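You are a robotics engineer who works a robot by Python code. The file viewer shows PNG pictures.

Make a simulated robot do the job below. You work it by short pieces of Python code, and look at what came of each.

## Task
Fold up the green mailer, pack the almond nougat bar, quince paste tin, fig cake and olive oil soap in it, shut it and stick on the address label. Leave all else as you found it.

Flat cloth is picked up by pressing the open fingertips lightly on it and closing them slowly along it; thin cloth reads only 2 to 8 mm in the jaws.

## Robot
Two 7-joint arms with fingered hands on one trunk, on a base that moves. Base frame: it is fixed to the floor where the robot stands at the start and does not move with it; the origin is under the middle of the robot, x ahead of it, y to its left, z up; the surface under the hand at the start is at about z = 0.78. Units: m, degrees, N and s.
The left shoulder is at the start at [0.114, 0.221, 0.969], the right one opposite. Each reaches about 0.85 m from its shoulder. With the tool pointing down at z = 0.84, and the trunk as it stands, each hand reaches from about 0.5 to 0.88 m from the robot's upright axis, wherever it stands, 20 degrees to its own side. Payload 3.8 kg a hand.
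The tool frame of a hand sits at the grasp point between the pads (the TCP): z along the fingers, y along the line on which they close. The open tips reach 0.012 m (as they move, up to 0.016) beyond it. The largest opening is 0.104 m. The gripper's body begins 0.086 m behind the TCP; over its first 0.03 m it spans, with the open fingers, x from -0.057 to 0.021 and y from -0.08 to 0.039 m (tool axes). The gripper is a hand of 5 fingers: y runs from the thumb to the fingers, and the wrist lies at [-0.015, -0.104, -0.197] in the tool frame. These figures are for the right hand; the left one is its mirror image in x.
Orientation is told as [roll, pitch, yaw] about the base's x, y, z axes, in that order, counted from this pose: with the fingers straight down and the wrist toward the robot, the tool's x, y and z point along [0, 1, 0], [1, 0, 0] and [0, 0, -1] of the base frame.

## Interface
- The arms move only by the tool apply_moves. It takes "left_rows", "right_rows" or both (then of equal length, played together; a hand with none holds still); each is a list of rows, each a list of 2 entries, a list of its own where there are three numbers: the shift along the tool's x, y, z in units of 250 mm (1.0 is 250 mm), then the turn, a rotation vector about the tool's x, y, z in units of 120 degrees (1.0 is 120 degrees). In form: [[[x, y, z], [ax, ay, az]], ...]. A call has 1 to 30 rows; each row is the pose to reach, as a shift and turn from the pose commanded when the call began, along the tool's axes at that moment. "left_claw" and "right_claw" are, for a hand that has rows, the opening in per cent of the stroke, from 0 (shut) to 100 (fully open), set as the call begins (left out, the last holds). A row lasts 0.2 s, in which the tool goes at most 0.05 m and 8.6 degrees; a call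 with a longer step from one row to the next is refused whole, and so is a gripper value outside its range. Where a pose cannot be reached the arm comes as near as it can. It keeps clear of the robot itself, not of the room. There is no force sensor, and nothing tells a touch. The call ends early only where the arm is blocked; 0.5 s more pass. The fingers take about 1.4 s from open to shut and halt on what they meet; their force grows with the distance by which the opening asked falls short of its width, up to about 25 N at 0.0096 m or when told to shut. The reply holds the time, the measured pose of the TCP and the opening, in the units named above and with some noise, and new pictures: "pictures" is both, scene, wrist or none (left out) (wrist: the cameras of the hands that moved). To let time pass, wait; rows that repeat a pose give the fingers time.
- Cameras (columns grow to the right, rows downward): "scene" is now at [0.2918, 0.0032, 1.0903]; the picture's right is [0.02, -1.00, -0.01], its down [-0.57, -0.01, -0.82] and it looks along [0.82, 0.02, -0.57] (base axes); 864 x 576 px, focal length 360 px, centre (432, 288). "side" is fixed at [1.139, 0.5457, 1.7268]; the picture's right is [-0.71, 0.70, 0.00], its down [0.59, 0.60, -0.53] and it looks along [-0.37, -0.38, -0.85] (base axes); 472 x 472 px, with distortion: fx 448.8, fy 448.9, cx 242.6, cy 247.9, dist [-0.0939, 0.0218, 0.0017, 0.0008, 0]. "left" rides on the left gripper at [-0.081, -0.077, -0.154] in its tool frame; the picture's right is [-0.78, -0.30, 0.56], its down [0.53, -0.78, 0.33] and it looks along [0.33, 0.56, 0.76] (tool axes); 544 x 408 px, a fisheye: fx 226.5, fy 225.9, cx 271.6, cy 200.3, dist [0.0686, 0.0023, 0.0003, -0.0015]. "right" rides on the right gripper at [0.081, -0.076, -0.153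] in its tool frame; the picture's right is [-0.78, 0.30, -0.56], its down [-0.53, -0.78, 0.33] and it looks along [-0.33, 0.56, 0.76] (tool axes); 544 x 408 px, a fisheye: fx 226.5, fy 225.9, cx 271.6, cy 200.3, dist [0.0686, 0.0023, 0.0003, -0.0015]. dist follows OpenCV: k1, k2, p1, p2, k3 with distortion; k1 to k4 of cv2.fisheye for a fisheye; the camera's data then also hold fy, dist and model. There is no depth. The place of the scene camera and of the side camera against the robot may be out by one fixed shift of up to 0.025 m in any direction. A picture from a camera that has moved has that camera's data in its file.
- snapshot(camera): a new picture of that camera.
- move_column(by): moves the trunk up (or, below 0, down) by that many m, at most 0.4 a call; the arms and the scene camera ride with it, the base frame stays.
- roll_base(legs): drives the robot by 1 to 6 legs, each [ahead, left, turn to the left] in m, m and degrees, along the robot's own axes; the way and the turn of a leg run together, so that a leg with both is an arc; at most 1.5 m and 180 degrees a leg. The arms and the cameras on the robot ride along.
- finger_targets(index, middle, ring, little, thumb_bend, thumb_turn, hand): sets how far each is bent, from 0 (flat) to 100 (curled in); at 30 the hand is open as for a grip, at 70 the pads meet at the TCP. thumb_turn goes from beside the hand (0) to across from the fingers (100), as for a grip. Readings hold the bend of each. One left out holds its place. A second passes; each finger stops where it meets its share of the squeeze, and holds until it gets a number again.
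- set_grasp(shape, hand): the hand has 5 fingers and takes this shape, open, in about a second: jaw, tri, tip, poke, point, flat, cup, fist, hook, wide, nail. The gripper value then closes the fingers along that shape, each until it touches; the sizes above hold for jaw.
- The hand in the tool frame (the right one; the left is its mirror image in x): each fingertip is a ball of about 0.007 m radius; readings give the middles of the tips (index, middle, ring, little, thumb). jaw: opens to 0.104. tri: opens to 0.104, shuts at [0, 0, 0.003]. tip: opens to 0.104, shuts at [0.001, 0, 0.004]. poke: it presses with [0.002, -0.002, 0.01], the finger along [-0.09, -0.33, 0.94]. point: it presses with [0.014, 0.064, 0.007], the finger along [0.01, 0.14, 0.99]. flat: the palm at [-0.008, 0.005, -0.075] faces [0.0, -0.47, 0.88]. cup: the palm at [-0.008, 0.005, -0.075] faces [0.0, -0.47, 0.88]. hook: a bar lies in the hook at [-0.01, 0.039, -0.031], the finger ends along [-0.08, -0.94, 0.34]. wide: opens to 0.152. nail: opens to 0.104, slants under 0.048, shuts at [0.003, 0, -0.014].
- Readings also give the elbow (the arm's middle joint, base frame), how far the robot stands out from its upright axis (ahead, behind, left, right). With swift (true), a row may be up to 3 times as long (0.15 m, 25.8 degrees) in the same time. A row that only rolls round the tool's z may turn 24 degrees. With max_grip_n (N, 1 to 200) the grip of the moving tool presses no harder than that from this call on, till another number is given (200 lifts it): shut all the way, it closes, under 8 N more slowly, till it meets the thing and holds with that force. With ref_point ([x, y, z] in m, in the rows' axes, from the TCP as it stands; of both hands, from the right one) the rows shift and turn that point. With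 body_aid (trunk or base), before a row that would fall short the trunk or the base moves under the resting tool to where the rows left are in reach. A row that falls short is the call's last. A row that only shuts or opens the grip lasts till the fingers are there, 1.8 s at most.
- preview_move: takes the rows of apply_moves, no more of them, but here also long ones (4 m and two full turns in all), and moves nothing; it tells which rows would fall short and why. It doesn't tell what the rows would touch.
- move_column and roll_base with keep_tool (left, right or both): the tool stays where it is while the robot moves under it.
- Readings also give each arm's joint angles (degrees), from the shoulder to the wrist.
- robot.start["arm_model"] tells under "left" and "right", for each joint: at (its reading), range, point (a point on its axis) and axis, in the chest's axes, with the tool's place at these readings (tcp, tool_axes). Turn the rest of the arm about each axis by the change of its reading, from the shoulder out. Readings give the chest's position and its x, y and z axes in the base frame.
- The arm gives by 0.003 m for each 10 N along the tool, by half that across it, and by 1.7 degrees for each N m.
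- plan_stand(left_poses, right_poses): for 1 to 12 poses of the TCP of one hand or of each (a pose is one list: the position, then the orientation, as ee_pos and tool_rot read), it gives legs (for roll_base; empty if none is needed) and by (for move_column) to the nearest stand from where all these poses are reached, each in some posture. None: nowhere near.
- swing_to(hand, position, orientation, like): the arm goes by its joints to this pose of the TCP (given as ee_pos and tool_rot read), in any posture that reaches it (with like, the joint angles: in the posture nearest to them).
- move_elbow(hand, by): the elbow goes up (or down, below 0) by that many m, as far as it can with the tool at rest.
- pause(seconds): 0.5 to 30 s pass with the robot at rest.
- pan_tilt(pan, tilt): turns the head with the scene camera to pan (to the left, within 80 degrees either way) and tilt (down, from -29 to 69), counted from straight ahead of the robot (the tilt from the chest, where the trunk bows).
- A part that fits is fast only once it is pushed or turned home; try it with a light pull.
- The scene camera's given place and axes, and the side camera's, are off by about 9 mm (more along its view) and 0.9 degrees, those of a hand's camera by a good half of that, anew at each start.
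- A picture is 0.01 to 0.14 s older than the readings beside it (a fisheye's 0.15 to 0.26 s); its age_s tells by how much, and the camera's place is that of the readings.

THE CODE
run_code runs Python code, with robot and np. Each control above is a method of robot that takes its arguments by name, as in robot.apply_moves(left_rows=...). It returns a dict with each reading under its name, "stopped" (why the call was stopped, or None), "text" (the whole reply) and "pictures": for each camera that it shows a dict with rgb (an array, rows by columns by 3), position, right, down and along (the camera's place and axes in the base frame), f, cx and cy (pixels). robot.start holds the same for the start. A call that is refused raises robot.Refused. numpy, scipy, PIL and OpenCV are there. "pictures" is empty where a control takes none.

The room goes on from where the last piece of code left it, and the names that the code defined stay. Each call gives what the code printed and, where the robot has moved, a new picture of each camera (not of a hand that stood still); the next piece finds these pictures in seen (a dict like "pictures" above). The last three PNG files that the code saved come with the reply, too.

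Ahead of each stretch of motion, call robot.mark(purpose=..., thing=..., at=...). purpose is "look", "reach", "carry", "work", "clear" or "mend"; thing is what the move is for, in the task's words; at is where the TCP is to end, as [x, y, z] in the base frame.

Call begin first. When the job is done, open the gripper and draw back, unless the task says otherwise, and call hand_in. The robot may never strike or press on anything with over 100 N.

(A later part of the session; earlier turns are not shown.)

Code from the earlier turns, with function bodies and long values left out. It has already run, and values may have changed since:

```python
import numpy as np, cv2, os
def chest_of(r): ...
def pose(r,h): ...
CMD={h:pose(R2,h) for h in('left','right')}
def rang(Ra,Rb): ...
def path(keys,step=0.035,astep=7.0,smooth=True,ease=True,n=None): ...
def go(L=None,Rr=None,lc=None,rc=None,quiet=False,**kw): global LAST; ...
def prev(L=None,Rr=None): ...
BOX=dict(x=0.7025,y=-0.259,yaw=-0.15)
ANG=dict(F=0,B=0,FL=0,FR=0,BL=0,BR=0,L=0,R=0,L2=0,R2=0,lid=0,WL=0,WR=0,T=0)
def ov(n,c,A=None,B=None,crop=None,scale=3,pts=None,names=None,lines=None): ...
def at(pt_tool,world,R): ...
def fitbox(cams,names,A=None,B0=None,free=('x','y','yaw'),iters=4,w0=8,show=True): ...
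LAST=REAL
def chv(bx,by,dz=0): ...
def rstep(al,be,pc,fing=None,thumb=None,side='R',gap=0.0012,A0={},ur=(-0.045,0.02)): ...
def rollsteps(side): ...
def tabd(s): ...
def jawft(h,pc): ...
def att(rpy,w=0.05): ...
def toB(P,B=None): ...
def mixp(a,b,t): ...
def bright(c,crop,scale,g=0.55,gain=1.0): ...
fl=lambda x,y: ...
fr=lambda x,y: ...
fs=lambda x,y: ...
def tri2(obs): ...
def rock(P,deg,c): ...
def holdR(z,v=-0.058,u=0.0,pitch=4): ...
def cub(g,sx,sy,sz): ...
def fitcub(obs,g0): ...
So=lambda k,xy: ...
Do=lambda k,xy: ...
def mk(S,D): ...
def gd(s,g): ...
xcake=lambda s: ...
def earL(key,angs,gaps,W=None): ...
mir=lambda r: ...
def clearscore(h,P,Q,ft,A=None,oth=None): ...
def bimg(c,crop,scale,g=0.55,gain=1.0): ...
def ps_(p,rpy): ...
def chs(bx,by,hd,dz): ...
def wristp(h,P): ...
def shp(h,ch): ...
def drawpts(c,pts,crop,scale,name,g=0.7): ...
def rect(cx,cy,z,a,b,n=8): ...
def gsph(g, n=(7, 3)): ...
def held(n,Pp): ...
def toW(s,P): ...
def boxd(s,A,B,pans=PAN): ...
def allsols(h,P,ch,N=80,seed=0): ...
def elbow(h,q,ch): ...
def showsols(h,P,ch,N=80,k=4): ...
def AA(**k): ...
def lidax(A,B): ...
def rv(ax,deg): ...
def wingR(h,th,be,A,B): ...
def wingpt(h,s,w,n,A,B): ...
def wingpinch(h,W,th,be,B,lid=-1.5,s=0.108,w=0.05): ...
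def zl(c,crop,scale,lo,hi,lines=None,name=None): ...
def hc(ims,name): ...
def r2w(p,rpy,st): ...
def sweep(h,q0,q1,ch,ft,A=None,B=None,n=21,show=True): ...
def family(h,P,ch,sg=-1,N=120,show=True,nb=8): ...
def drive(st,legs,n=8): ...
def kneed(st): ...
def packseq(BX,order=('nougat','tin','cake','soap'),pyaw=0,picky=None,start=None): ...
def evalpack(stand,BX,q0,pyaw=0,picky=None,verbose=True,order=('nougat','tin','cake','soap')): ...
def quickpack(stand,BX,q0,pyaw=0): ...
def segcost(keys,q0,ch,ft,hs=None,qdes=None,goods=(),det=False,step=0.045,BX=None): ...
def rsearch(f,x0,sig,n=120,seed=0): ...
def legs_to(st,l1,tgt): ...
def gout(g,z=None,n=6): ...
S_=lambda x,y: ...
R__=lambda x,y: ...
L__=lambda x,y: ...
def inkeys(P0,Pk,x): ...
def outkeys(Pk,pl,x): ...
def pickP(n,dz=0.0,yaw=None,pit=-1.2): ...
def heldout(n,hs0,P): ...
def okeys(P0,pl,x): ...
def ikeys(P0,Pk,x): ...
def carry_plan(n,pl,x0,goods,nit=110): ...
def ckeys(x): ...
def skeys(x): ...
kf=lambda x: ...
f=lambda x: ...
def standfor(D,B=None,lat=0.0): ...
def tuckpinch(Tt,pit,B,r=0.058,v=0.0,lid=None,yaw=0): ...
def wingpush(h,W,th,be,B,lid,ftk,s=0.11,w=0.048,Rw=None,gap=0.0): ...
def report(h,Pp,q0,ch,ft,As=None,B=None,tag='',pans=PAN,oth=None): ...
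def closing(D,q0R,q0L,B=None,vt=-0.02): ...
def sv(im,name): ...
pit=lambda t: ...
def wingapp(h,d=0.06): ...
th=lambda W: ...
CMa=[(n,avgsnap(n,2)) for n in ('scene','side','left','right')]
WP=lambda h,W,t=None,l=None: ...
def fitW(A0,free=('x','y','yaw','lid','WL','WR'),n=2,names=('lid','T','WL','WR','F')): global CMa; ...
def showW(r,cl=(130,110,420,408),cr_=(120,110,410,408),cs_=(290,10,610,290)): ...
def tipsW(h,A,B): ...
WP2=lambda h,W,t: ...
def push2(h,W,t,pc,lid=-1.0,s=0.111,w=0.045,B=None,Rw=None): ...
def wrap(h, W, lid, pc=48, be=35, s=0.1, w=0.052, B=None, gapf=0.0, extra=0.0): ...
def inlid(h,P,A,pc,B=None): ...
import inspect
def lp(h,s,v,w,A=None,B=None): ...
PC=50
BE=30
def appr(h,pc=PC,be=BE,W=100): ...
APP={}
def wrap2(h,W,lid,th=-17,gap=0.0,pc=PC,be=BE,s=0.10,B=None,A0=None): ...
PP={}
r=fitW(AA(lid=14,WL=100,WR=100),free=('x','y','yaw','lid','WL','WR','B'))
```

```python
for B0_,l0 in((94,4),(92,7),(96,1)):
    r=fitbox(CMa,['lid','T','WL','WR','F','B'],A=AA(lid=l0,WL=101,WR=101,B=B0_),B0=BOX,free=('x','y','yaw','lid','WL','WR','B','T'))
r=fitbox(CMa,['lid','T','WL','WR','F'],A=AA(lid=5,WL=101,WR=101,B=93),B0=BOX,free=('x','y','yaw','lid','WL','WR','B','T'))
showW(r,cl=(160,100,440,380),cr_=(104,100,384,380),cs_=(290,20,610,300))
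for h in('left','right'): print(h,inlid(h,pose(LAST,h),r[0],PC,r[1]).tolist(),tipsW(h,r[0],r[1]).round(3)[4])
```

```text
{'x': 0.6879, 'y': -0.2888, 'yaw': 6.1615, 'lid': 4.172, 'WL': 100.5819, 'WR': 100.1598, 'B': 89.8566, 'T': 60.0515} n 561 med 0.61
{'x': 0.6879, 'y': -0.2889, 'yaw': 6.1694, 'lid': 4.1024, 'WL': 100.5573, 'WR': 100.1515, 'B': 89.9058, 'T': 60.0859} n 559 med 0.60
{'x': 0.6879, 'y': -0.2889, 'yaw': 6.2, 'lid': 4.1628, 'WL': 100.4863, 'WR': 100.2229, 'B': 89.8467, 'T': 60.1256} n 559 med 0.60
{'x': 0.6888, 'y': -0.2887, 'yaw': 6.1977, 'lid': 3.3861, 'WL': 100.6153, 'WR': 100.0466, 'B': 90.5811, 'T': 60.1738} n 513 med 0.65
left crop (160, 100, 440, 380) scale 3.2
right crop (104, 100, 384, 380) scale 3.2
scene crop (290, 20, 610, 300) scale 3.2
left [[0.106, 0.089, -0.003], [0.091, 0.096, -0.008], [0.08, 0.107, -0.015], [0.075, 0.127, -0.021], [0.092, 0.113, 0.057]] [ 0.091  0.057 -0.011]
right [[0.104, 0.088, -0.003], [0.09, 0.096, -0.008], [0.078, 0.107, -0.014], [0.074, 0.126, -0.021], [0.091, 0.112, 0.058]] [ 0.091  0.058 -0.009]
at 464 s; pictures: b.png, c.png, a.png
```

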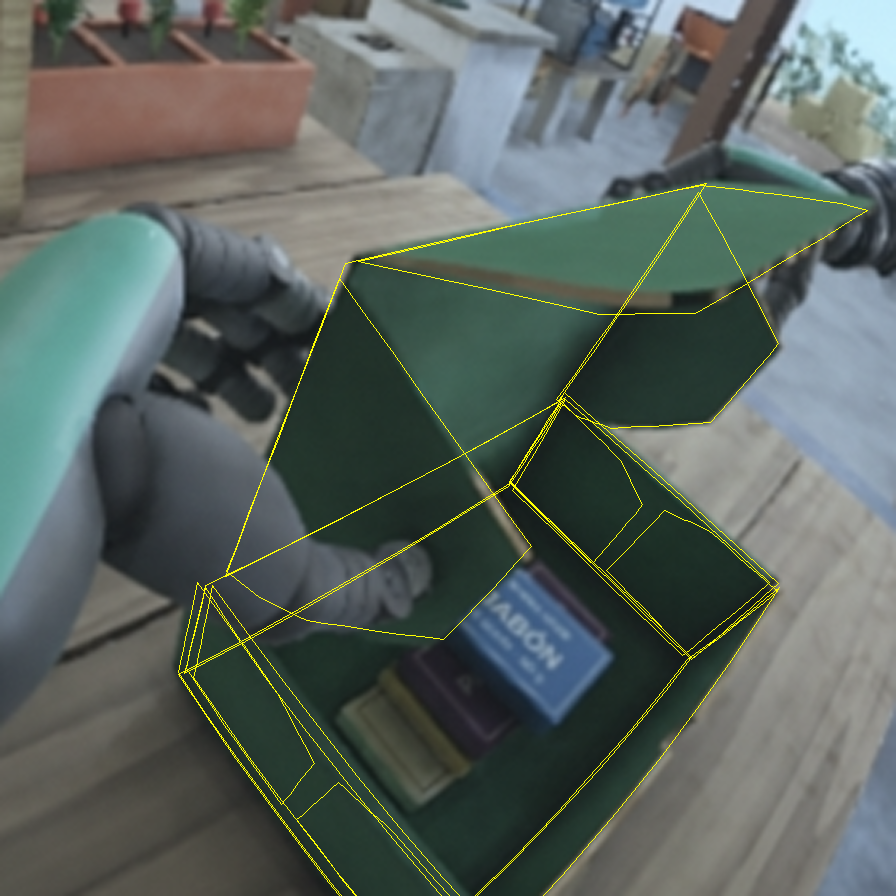

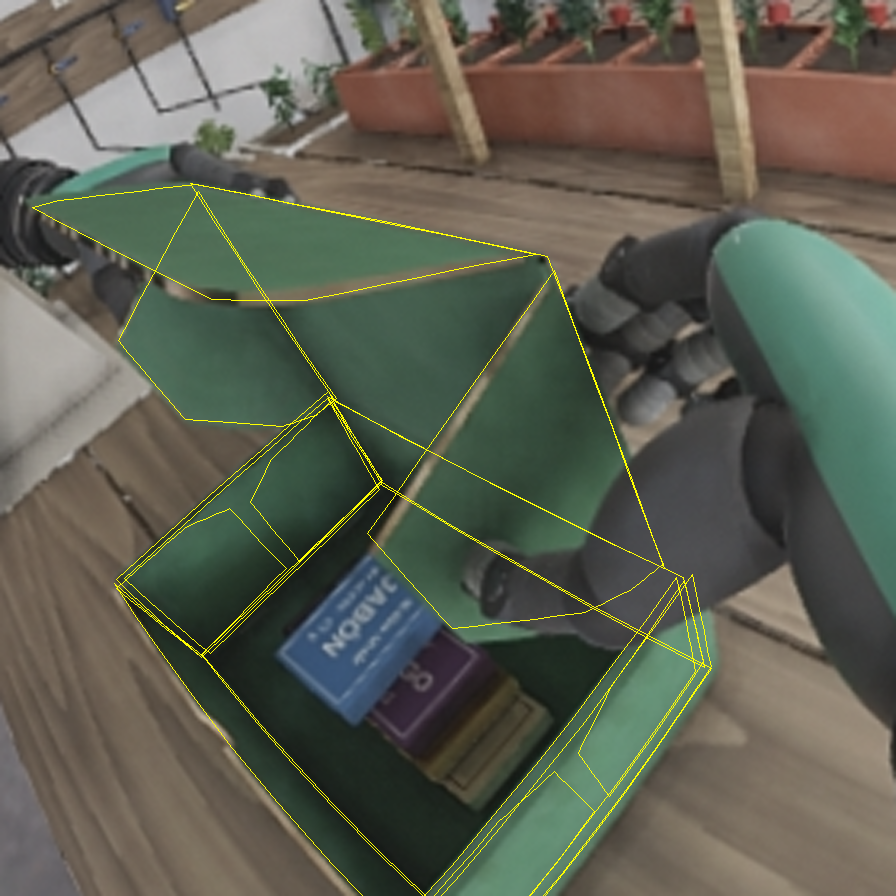

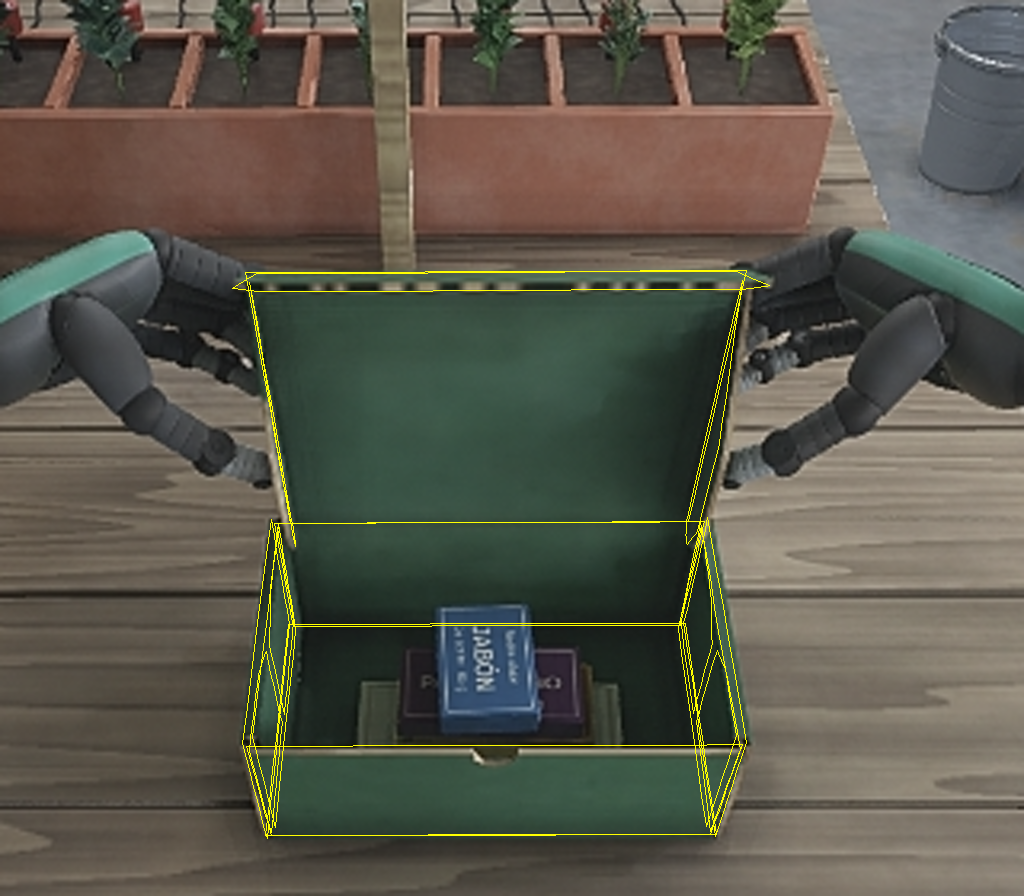

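```python
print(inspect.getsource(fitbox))
for h in('left','right'): print(h,np.array(LAST[h+'_fingertips']).round(4).tolist(),jawft(h,PC).round(4).tolist())
for t0 in(2,5):
    r2=fitbox(CMa,['lid','T','WL','WR','F'],A=AA(lid=5,WL=101,WR=101,B=88),B0={**BOX,'tilt':t0,'uf':-0.082},free=('x','y','yaw','lid','WL','WR','B','tilt'))
sv(zl(CMa[3][1],(130,150,380,408),4,10,200),'a.png'); sv(zl(CMa[2][1],(180,150,430,408),4,10,200),'b.png'); sv(zl(CMa[1][1],(60,40,260,220),5,10,200),'c.png')
```

```text
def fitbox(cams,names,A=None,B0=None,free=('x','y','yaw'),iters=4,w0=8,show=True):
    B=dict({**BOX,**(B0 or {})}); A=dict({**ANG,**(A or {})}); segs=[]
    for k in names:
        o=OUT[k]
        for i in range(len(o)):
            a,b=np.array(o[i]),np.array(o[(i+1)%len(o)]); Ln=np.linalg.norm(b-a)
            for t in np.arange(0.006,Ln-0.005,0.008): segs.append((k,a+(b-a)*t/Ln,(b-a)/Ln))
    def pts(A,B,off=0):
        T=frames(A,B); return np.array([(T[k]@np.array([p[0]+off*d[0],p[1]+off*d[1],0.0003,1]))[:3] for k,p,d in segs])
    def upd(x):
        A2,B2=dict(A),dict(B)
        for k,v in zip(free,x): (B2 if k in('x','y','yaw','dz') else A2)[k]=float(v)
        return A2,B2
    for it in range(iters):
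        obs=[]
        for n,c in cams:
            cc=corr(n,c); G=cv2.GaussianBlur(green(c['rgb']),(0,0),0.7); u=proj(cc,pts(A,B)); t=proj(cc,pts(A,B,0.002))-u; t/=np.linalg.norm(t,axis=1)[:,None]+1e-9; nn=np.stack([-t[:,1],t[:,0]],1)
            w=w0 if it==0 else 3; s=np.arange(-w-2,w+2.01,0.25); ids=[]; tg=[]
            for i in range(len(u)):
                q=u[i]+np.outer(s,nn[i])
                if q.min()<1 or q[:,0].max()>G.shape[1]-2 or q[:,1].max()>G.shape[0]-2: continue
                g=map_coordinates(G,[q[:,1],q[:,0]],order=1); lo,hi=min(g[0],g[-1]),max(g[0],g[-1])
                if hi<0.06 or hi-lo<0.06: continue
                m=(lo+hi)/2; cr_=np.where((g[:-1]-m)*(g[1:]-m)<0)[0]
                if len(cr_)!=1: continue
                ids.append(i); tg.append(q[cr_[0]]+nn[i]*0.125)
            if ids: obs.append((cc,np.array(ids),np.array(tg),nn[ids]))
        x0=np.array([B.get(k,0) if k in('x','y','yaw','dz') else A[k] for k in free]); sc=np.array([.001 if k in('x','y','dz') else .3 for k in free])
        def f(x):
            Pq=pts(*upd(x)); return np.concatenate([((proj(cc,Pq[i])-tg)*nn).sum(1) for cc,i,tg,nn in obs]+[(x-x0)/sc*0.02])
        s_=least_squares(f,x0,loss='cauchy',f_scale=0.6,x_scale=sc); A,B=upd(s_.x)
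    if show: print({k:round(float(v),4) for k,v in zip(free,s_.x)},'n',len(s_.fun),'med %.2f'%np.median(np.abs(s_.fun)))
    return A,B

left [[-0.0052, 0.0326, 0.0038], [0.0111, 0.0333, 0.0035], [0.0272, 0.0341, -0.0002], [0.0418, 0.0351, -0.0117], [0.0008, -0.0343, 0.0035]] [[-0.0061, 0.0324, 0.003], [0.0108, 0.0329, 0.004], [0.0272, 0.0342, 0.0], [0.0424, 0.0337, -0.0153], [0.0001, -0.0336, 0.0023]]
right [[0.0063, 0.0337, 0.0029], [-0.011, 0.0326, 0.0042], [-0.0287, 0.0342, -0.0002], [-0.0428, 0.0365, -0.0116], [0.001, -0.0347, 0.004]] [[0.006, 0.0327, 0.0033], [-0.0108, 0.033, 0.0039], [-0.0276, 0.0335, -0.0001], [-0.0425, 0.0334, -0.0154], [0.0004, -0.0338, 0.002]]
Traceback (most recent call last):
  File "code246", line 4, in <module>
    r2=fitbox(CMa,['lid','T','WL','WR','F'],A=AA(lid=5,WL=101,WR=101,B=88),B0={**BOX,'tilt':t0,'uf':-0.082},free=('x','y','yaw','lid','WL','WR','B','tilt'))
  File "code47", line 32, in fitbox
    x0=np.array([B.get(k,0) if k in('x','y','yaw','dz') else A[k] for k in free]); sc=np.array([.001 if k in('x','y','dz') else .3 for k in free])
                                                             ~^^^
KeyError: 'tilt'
at 464 s; pictures: none, as the robot has not moved
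```

```python
src=inspect.getsource(fitbox).replace("('x','y','yaw','dz')","('x','y','yaw','dz','tilt')")
exec(src,globals())
for t0 in(2,5):
    r2=fitbox(CMa,['lid','T','WL','WR','F'],A=AA(lid=5,WL=101,WR=101,B=88),B0={**BOX,'tilt':t0,'uf':-0.082},free=('x','y','yaw','lid','WL','WR','B','tilt'))
    r3=fitbox(CMa,['lid','T','WL','WR','F','L','R'],A=AA(lid=5,WL=101,WR=101,B=88),B0={**BOX,'tilt':t0,'uf':-0.082},free=('x','y','yaw','lid','WL','WR','B','tilt','T'))
sv(ov('right',CMa[3][1],r2[0],r2[1],crop=(130,160,380,408),scale=4),'a.png'); sv(ov('left',CMa[2][1],r2[0],r2[1],crop=(180,160,430,408),scale=4),'b.png'); sv(ov('side',CMa[1][1],r2[0],r2[1],crop=(70,50,240,210),scale=6,names=['base','B','L','lid','T','WL']),'c.png')
for h in('left','right'): print(h,inlid(h,pose(LAST,h),r2[0],PC,r2[1]).tolist(),tipsW(h,r2[0],r2[1]).round(3)[4])
```

```text
{'x': 0.6885, 'y': -0.2886, 'yaw': 6.2784, 'lid': 4.1885, 'WL': 100.5804, 'WR': 99.1032, 'B': 90.0599, 'tilt': -0.1198} n 489 med 0.64
{'x': 0.6885, 'y': -0.2887, 'yaw': 6.0898, 'lid': 2.1346, 'WL': 100.5709, 'WR': 100.3621, 'B': 91.4251, 'tilt': -0.3102, 'T': 57.7163} n 692 med 0.65
{'x': 0.6917, 'y': -0.2871, 'yaw': 5.7837, 'lid': 7.2657, 'WL': 101.822, 'WR': 104.9112, 'B': 88.3431, 'tilt': 1.5328} n 505 med 0.61
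{'x': 0.6886, 'y': -0.2888, 'yaw': 6.0728, 'lid': 2.7381, 'WL': 100.5551, 'WR': 100.5037, 'B': 91.015, 'tilt': -0.1605, 'T': 60.5438} n 720 med 0.65
right crop (130, 160, 380, 408) scale 4
left crop (180, 160, 430, 408) scale 4
side crop (70, 50, 240, 210) scale 6
left [[0.102, 0.088, -0.004], [0.087, 0.095, -0.008], [0.075, 0.106, -0.014], [0.07, 0.126, -0.02], [0.091, 0.112, 0.057]] [ 0.09   0.057 -0.011]
right [[0.1, 0.089, -0.005], [0.086, 0.096, -0.009], [0.074, 0.107, -0.015], [0.069, 0.127, -0.021], [0.09, 0.113, 0.056]] [ 0.09   0.055 -0.015]
at 464 s; pictures: a.png, b.png, c.png
```

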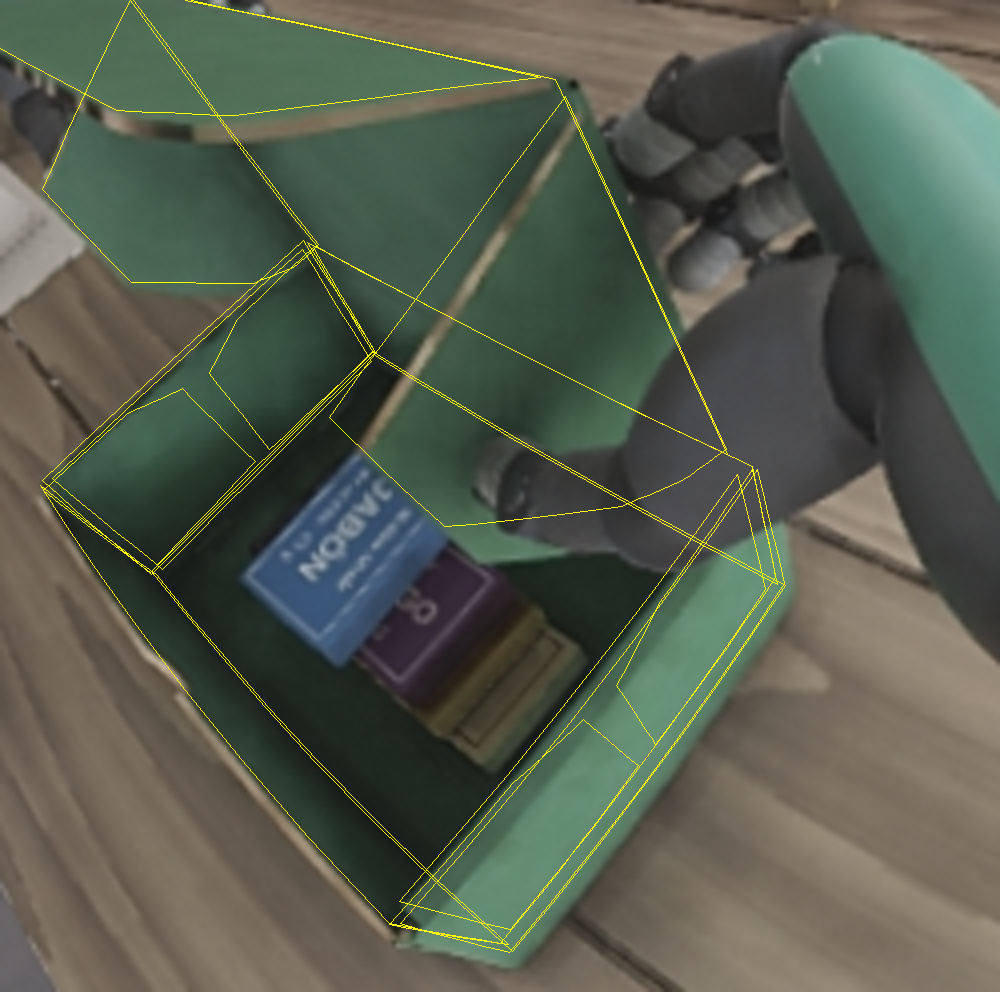

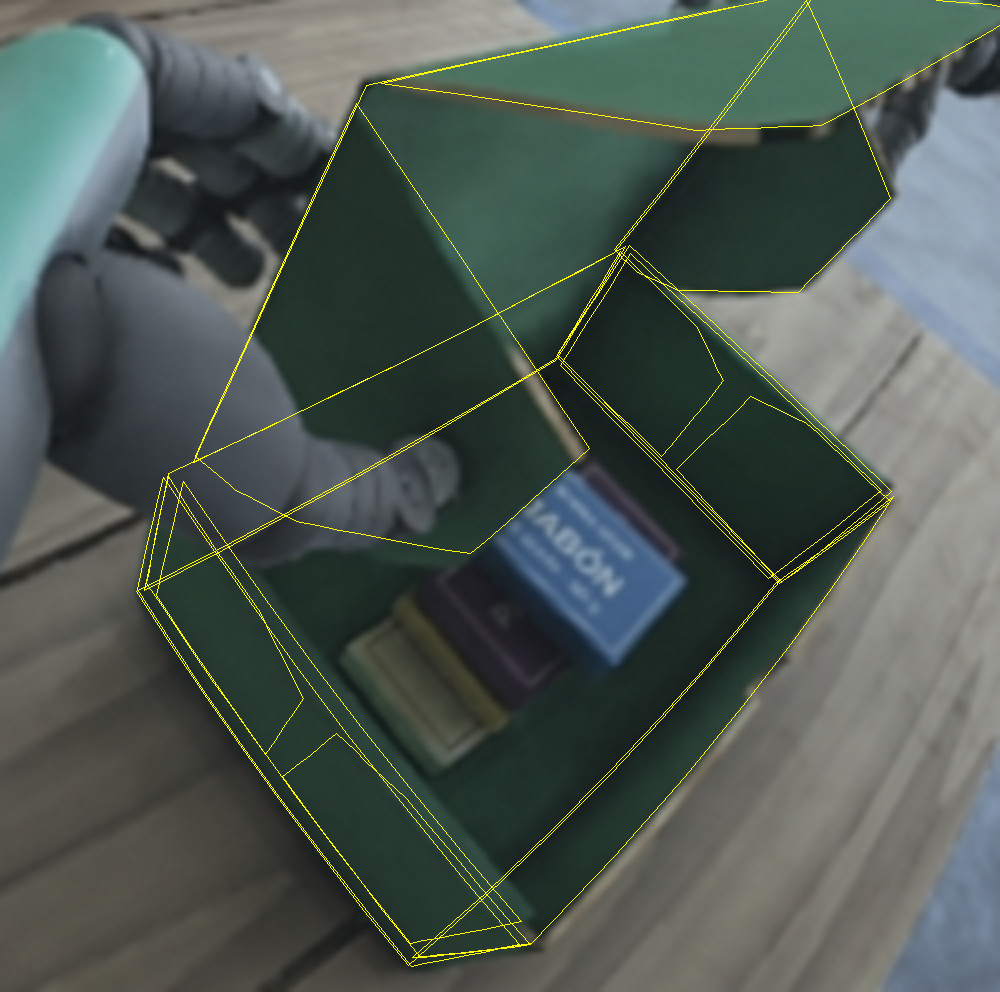

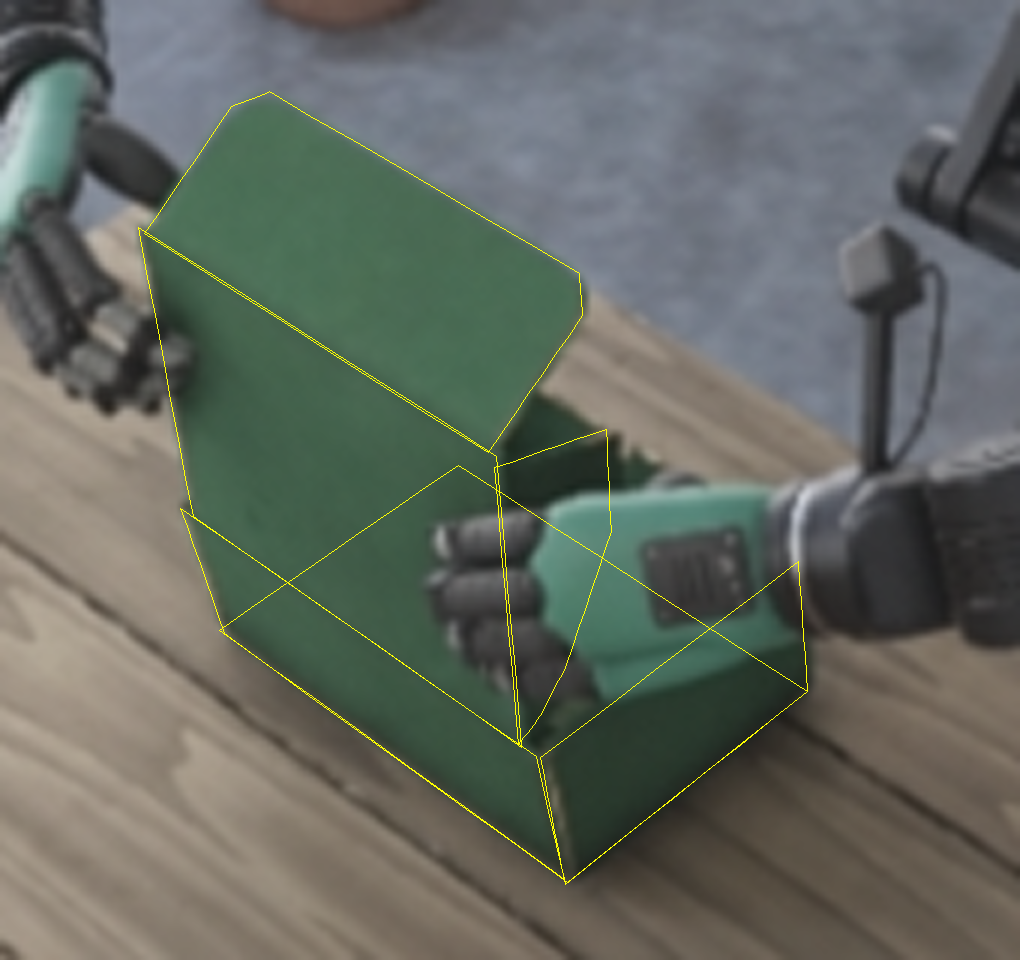

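```python
BOX.update(x=0.6887,y=-0.2887,yaw=6.1); ANG.update(B=90.5,lid=8,WL=100.5,WR=100.5)
PP={}
for h in('left','right'):
    PP[h]=[wrap2(h,101,l,-18) for l in(12,17,22,27,30)]
    al=[CMD[h]]+PP[h]; print([(round(float(rang(al[i][1],al[i+1][1])),1),round(float(np.linalg.norm(al[i][0]-al[i+1][0])),3)) for i in range(5)],toB(CMD[h][0]).round(3),toB(PP[h][0][0]).round(3))
robot.mark(purpose='work',thing='lid and side wings of the green mailer',at=[float(x) for x in PP['right'][-1][0]])
go(PP['left'],PP['right'])
r=fitW(AA(lid=29,WL=101,WR=101),free=('x','y','yaw','lid','WL','WR','B')); showW(r,cl=(160,130,440,408),cr_=(104,130,384,408),cs_=(290,40,610,300))
for h in('left','right'): print(h,inlid(h,pose(LAST,h),r[0],PC,r[1]).tolist(),tipsW(h,r[0],r[1]).round(3)[4])
```

```text
[(0.4, 0.009), (5.0, 0.009), (5.0, 0.009), (5.0, 0.009), (3.0, 0.005)] [0.047 0.103 0.177] [0.038 0.103 0.177]
[(0.4, 0.008), (5.0, 0.009), (5.0, 0.009), (5.0, 0.009), (3.0, 0.005)] [ 0.046 -0.103  0.177] [ 0.038 -0.103  0.177]
NOTE ["left joints allow a turn about the tool's z of: [80.0, -10.0]", "right joints allow a turn about the tool's z of: [20.0, -80.0]"]
left [ 0.6887 -0.1847  0.9421] [-49.4, -28.7, -14.5] err mm [ 0.5  0.4 -0. ] 0.4deg w 0.0527 jaw q [ 33.  41. -34.  87. 120. -37. -32.]
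right [ 0.7093 -0.3908  0.9427] [49.6, -28.9, 26.7] err mm [-0.8 -0.8  1.2] 0.1deg w 0.0519 jaw q [ 38.  49. -44.  86. 138. -35. -43.]
t 465.6 stopped None
{'x': 0.6841, 'y': -0.29, 'yaw': 5.6415, 'lid': 22.7193, 'WL': 100.0116, 'WR': 100.6405, 'B': 91.5841} n 464 med 0.68
left crop (160, 130, 440, 408) scale 3.2
right crop (104, 130, 384, 408) scale 3.2
scene crop (290, 40, 610, 300) scale 3.2
left [[0.103, 0.089, -0.004], [0.088, 0.096, -0.009], [0.077, 0.107, -0.015], [0.072, 0.127, -0.021], [0.091, 0.113, 0.057]] [ 0.091  0.056 -0.011]
right [[0.103, 0.087, -0.005], [0.089, 0.094, -0.009], [0.077, 0.105, -0.015], [0.072, 0.125, -0.022], [0.092, 0.112, 0.056]] [ 0.092  0.056 -0.01 ]
at 466 s; pictures: scene, right, left, side, b.png, c.png, a.png
```

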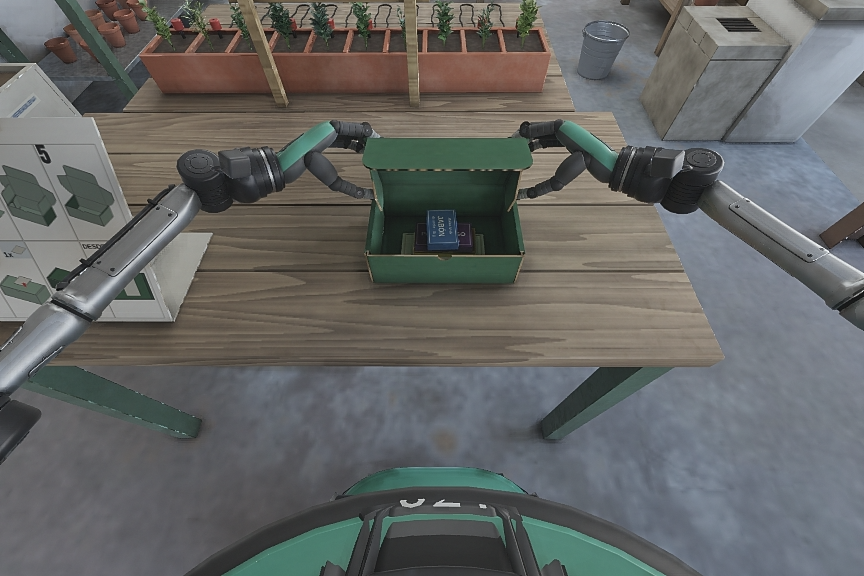

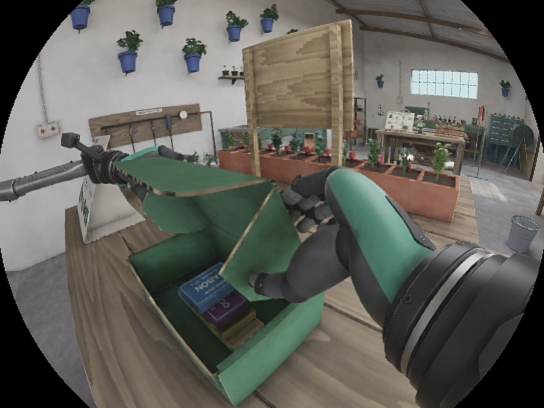

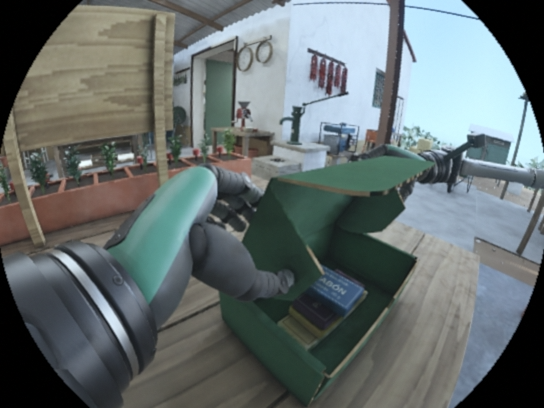

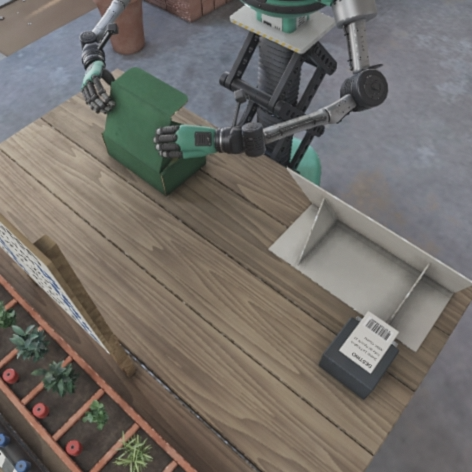

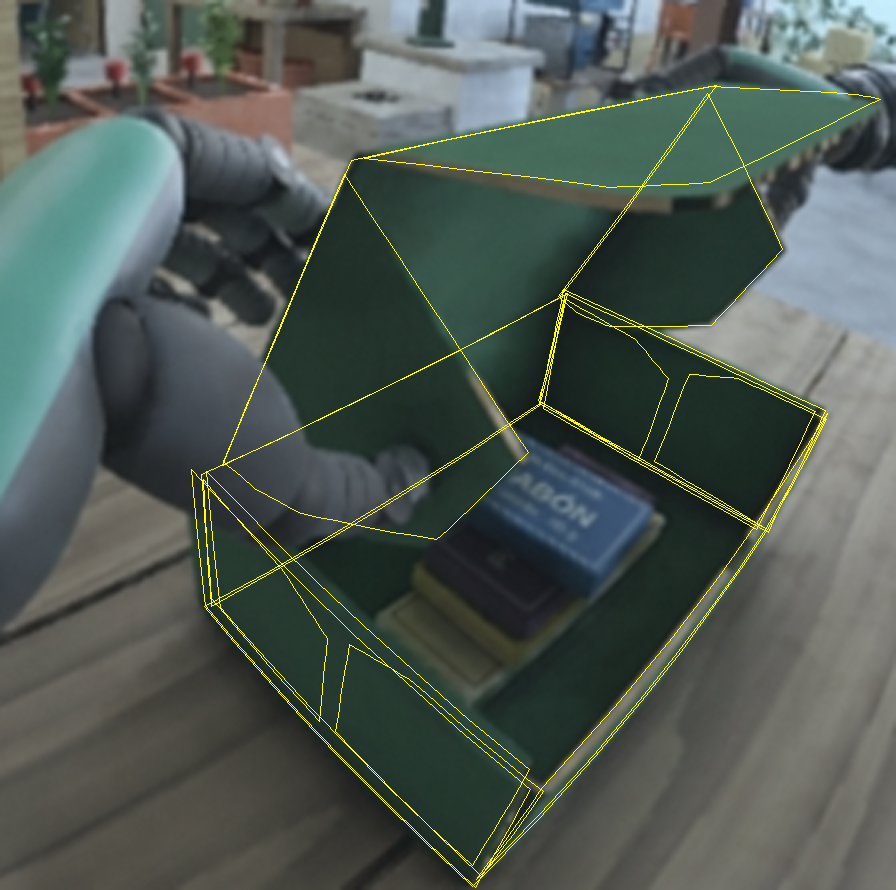

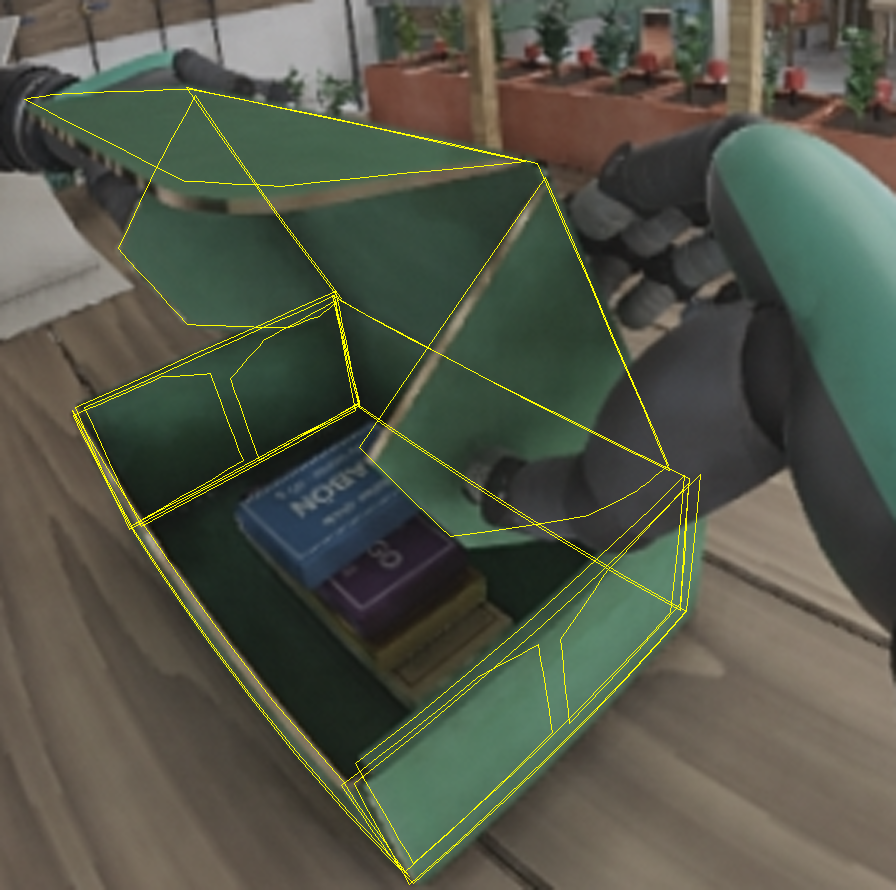

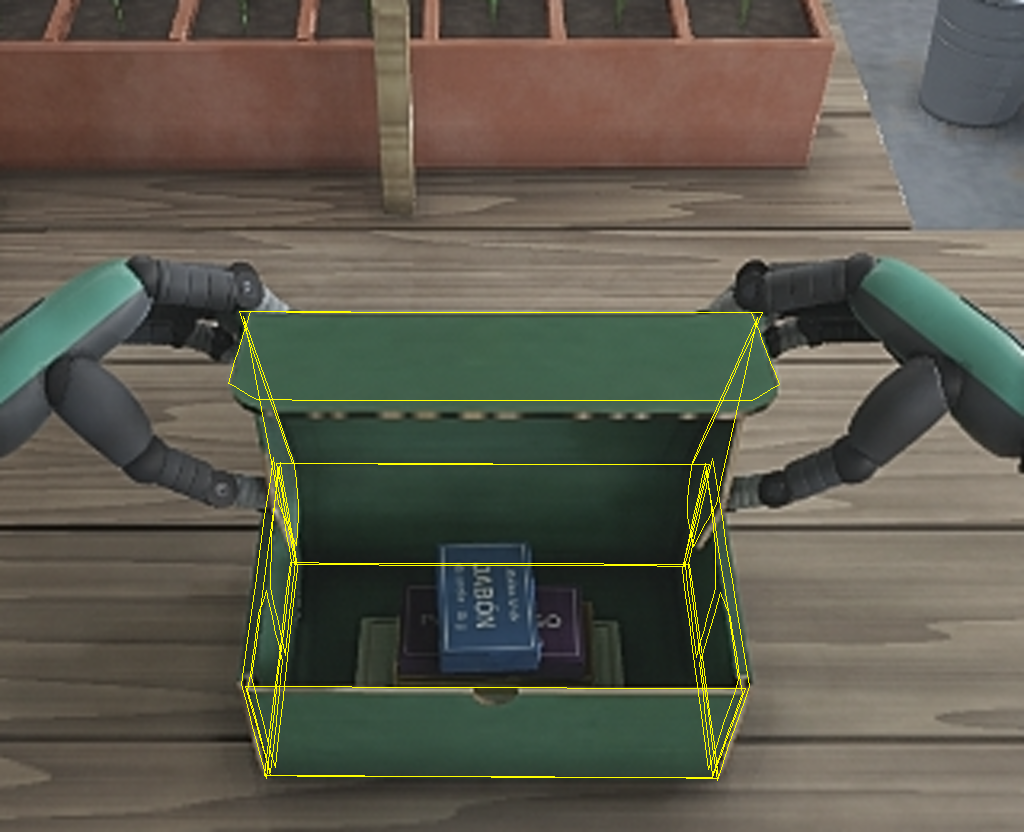

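```python
BOX.update(x=0.6850,y=-0.2893,yaw=5.9); ANG.update(B=91,lid=27)
PP={}
for h in('left','right'):
    PP[h]=[wrap2(h,100,l,-18) for l in(32,38,44,48,50)]
    al=[CMD[h]]+PP[h]; print([(round(float(rang(al[i][1],al[i+1][1])),1),round(float(np.linalg.norm(al[i][0]-al[i+1][0])),3)) for i in range(5)])
    report(h,PP[h],np.array(LAST[h+'_joint angles']),chest_of(LAST),jawft(h,PC),[AA(lid=l) for l in(32,38,44,48,50)],pans=['F','B','T','L','R','L2','R2'])
robot.mark(purpose='work',thing='lid and side wings of the green mailer',at=[float(x) for x in PP['right'][-1][0]])
go(PP['left'],PP['right'])
r=fitW(AA(lid=47,WL=100,WR=100,T=57),free=('x','y','yaw','lid','WL','WR','B','T','F')); showW(r,cl=(160,130,440,408),cr_=(104,130,384,408),cs_=(290,60,610,300))
for h in('left','right'): print(h,inlid(h,pose(LAST,h),r[0],PC,r[1]).tolist(),tipsW(h,r[0],r[1]).round(3)[4])
```

```text
[(2.5, 0.008), (6.0, 0.011), (6.0, 0.011), (4.0, 0.007), (2.0, 0.004)]
           l n 5 err 0.000 jm  37(j5) q6min 37 dq 10 box 0.013 L2 card 0.10 [ 18  32 -20  88 127 -42 -67] [0.22 0.04 0.96]
[(2.5, 0.009), (6.0, 0.011), (6.0, 0.011), (4.0, 0.007), (2.0, 0.004)]
           r n 5 err 0.000 jm  20(j5) q6min 34 dq 10 box 0.013 R2 card 0.53 [ 20  42 -28  87 144 -39 -76] [ 0.31 -0.72  0.99]
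NOTE ["left joints allow a turn about the tool's z of: [130.0, -30.0]", "right joints allow a turn about the tool's z of: [50.0, -130.0]"]
left [ 0.6615 -0.1878  0.9124] [-38.7, -47.5, -21.5] err mm [ 0.2 -0.6 -1. ] 0.4deg w 0.0525 jaw q [ 18.  32. -21.  88. 127. -41. -67.]
right [ 0.6827 -0.3944  0.9123] [39.0, -47.9, 33.2] err mm [-0.2 -0.4 -0.5] 0.3deg w 0.0522 jaw q [ 19.  40. -26.  88. 141. -40. -75.]
t 467.2 stopped None
{'x': 0.6809, 'y': -0.2906, 'yaw': 5.5738, 'lid': 46.1343, 'WL': 91.5276, 'WR': 95.8279, 'B': 91.2929, 'T': 55.9552, 'F': 85.2164} n 620 med 0.63
left crop (160, 130, 440, 408) scale 3.2
right crop (104, 130, 384, 408) scale 3.2
scene crop (290, 60, 610, 300) scale 3.2
left [[0.102, 0.089, -0.006], [0.087, 0.096, -0.009], [0.075, 0.107, -0.015], [0.07, 0.127, -0.021], [0.093, 0.113, 0.056]] [ 0.093  0.057 -0.002]
right [[0.101, 0.088, -0.006], [0.086, 0.095, -0.01], [0.074, 0.106, -0.015], [0.069, 0.126, -0.022], [0.092, 0.112, 0.055]] [ 0.092  0.056 -0.006]
at 467 s; pictures: scene, right, left, side, b.png, c.png, a.png
```

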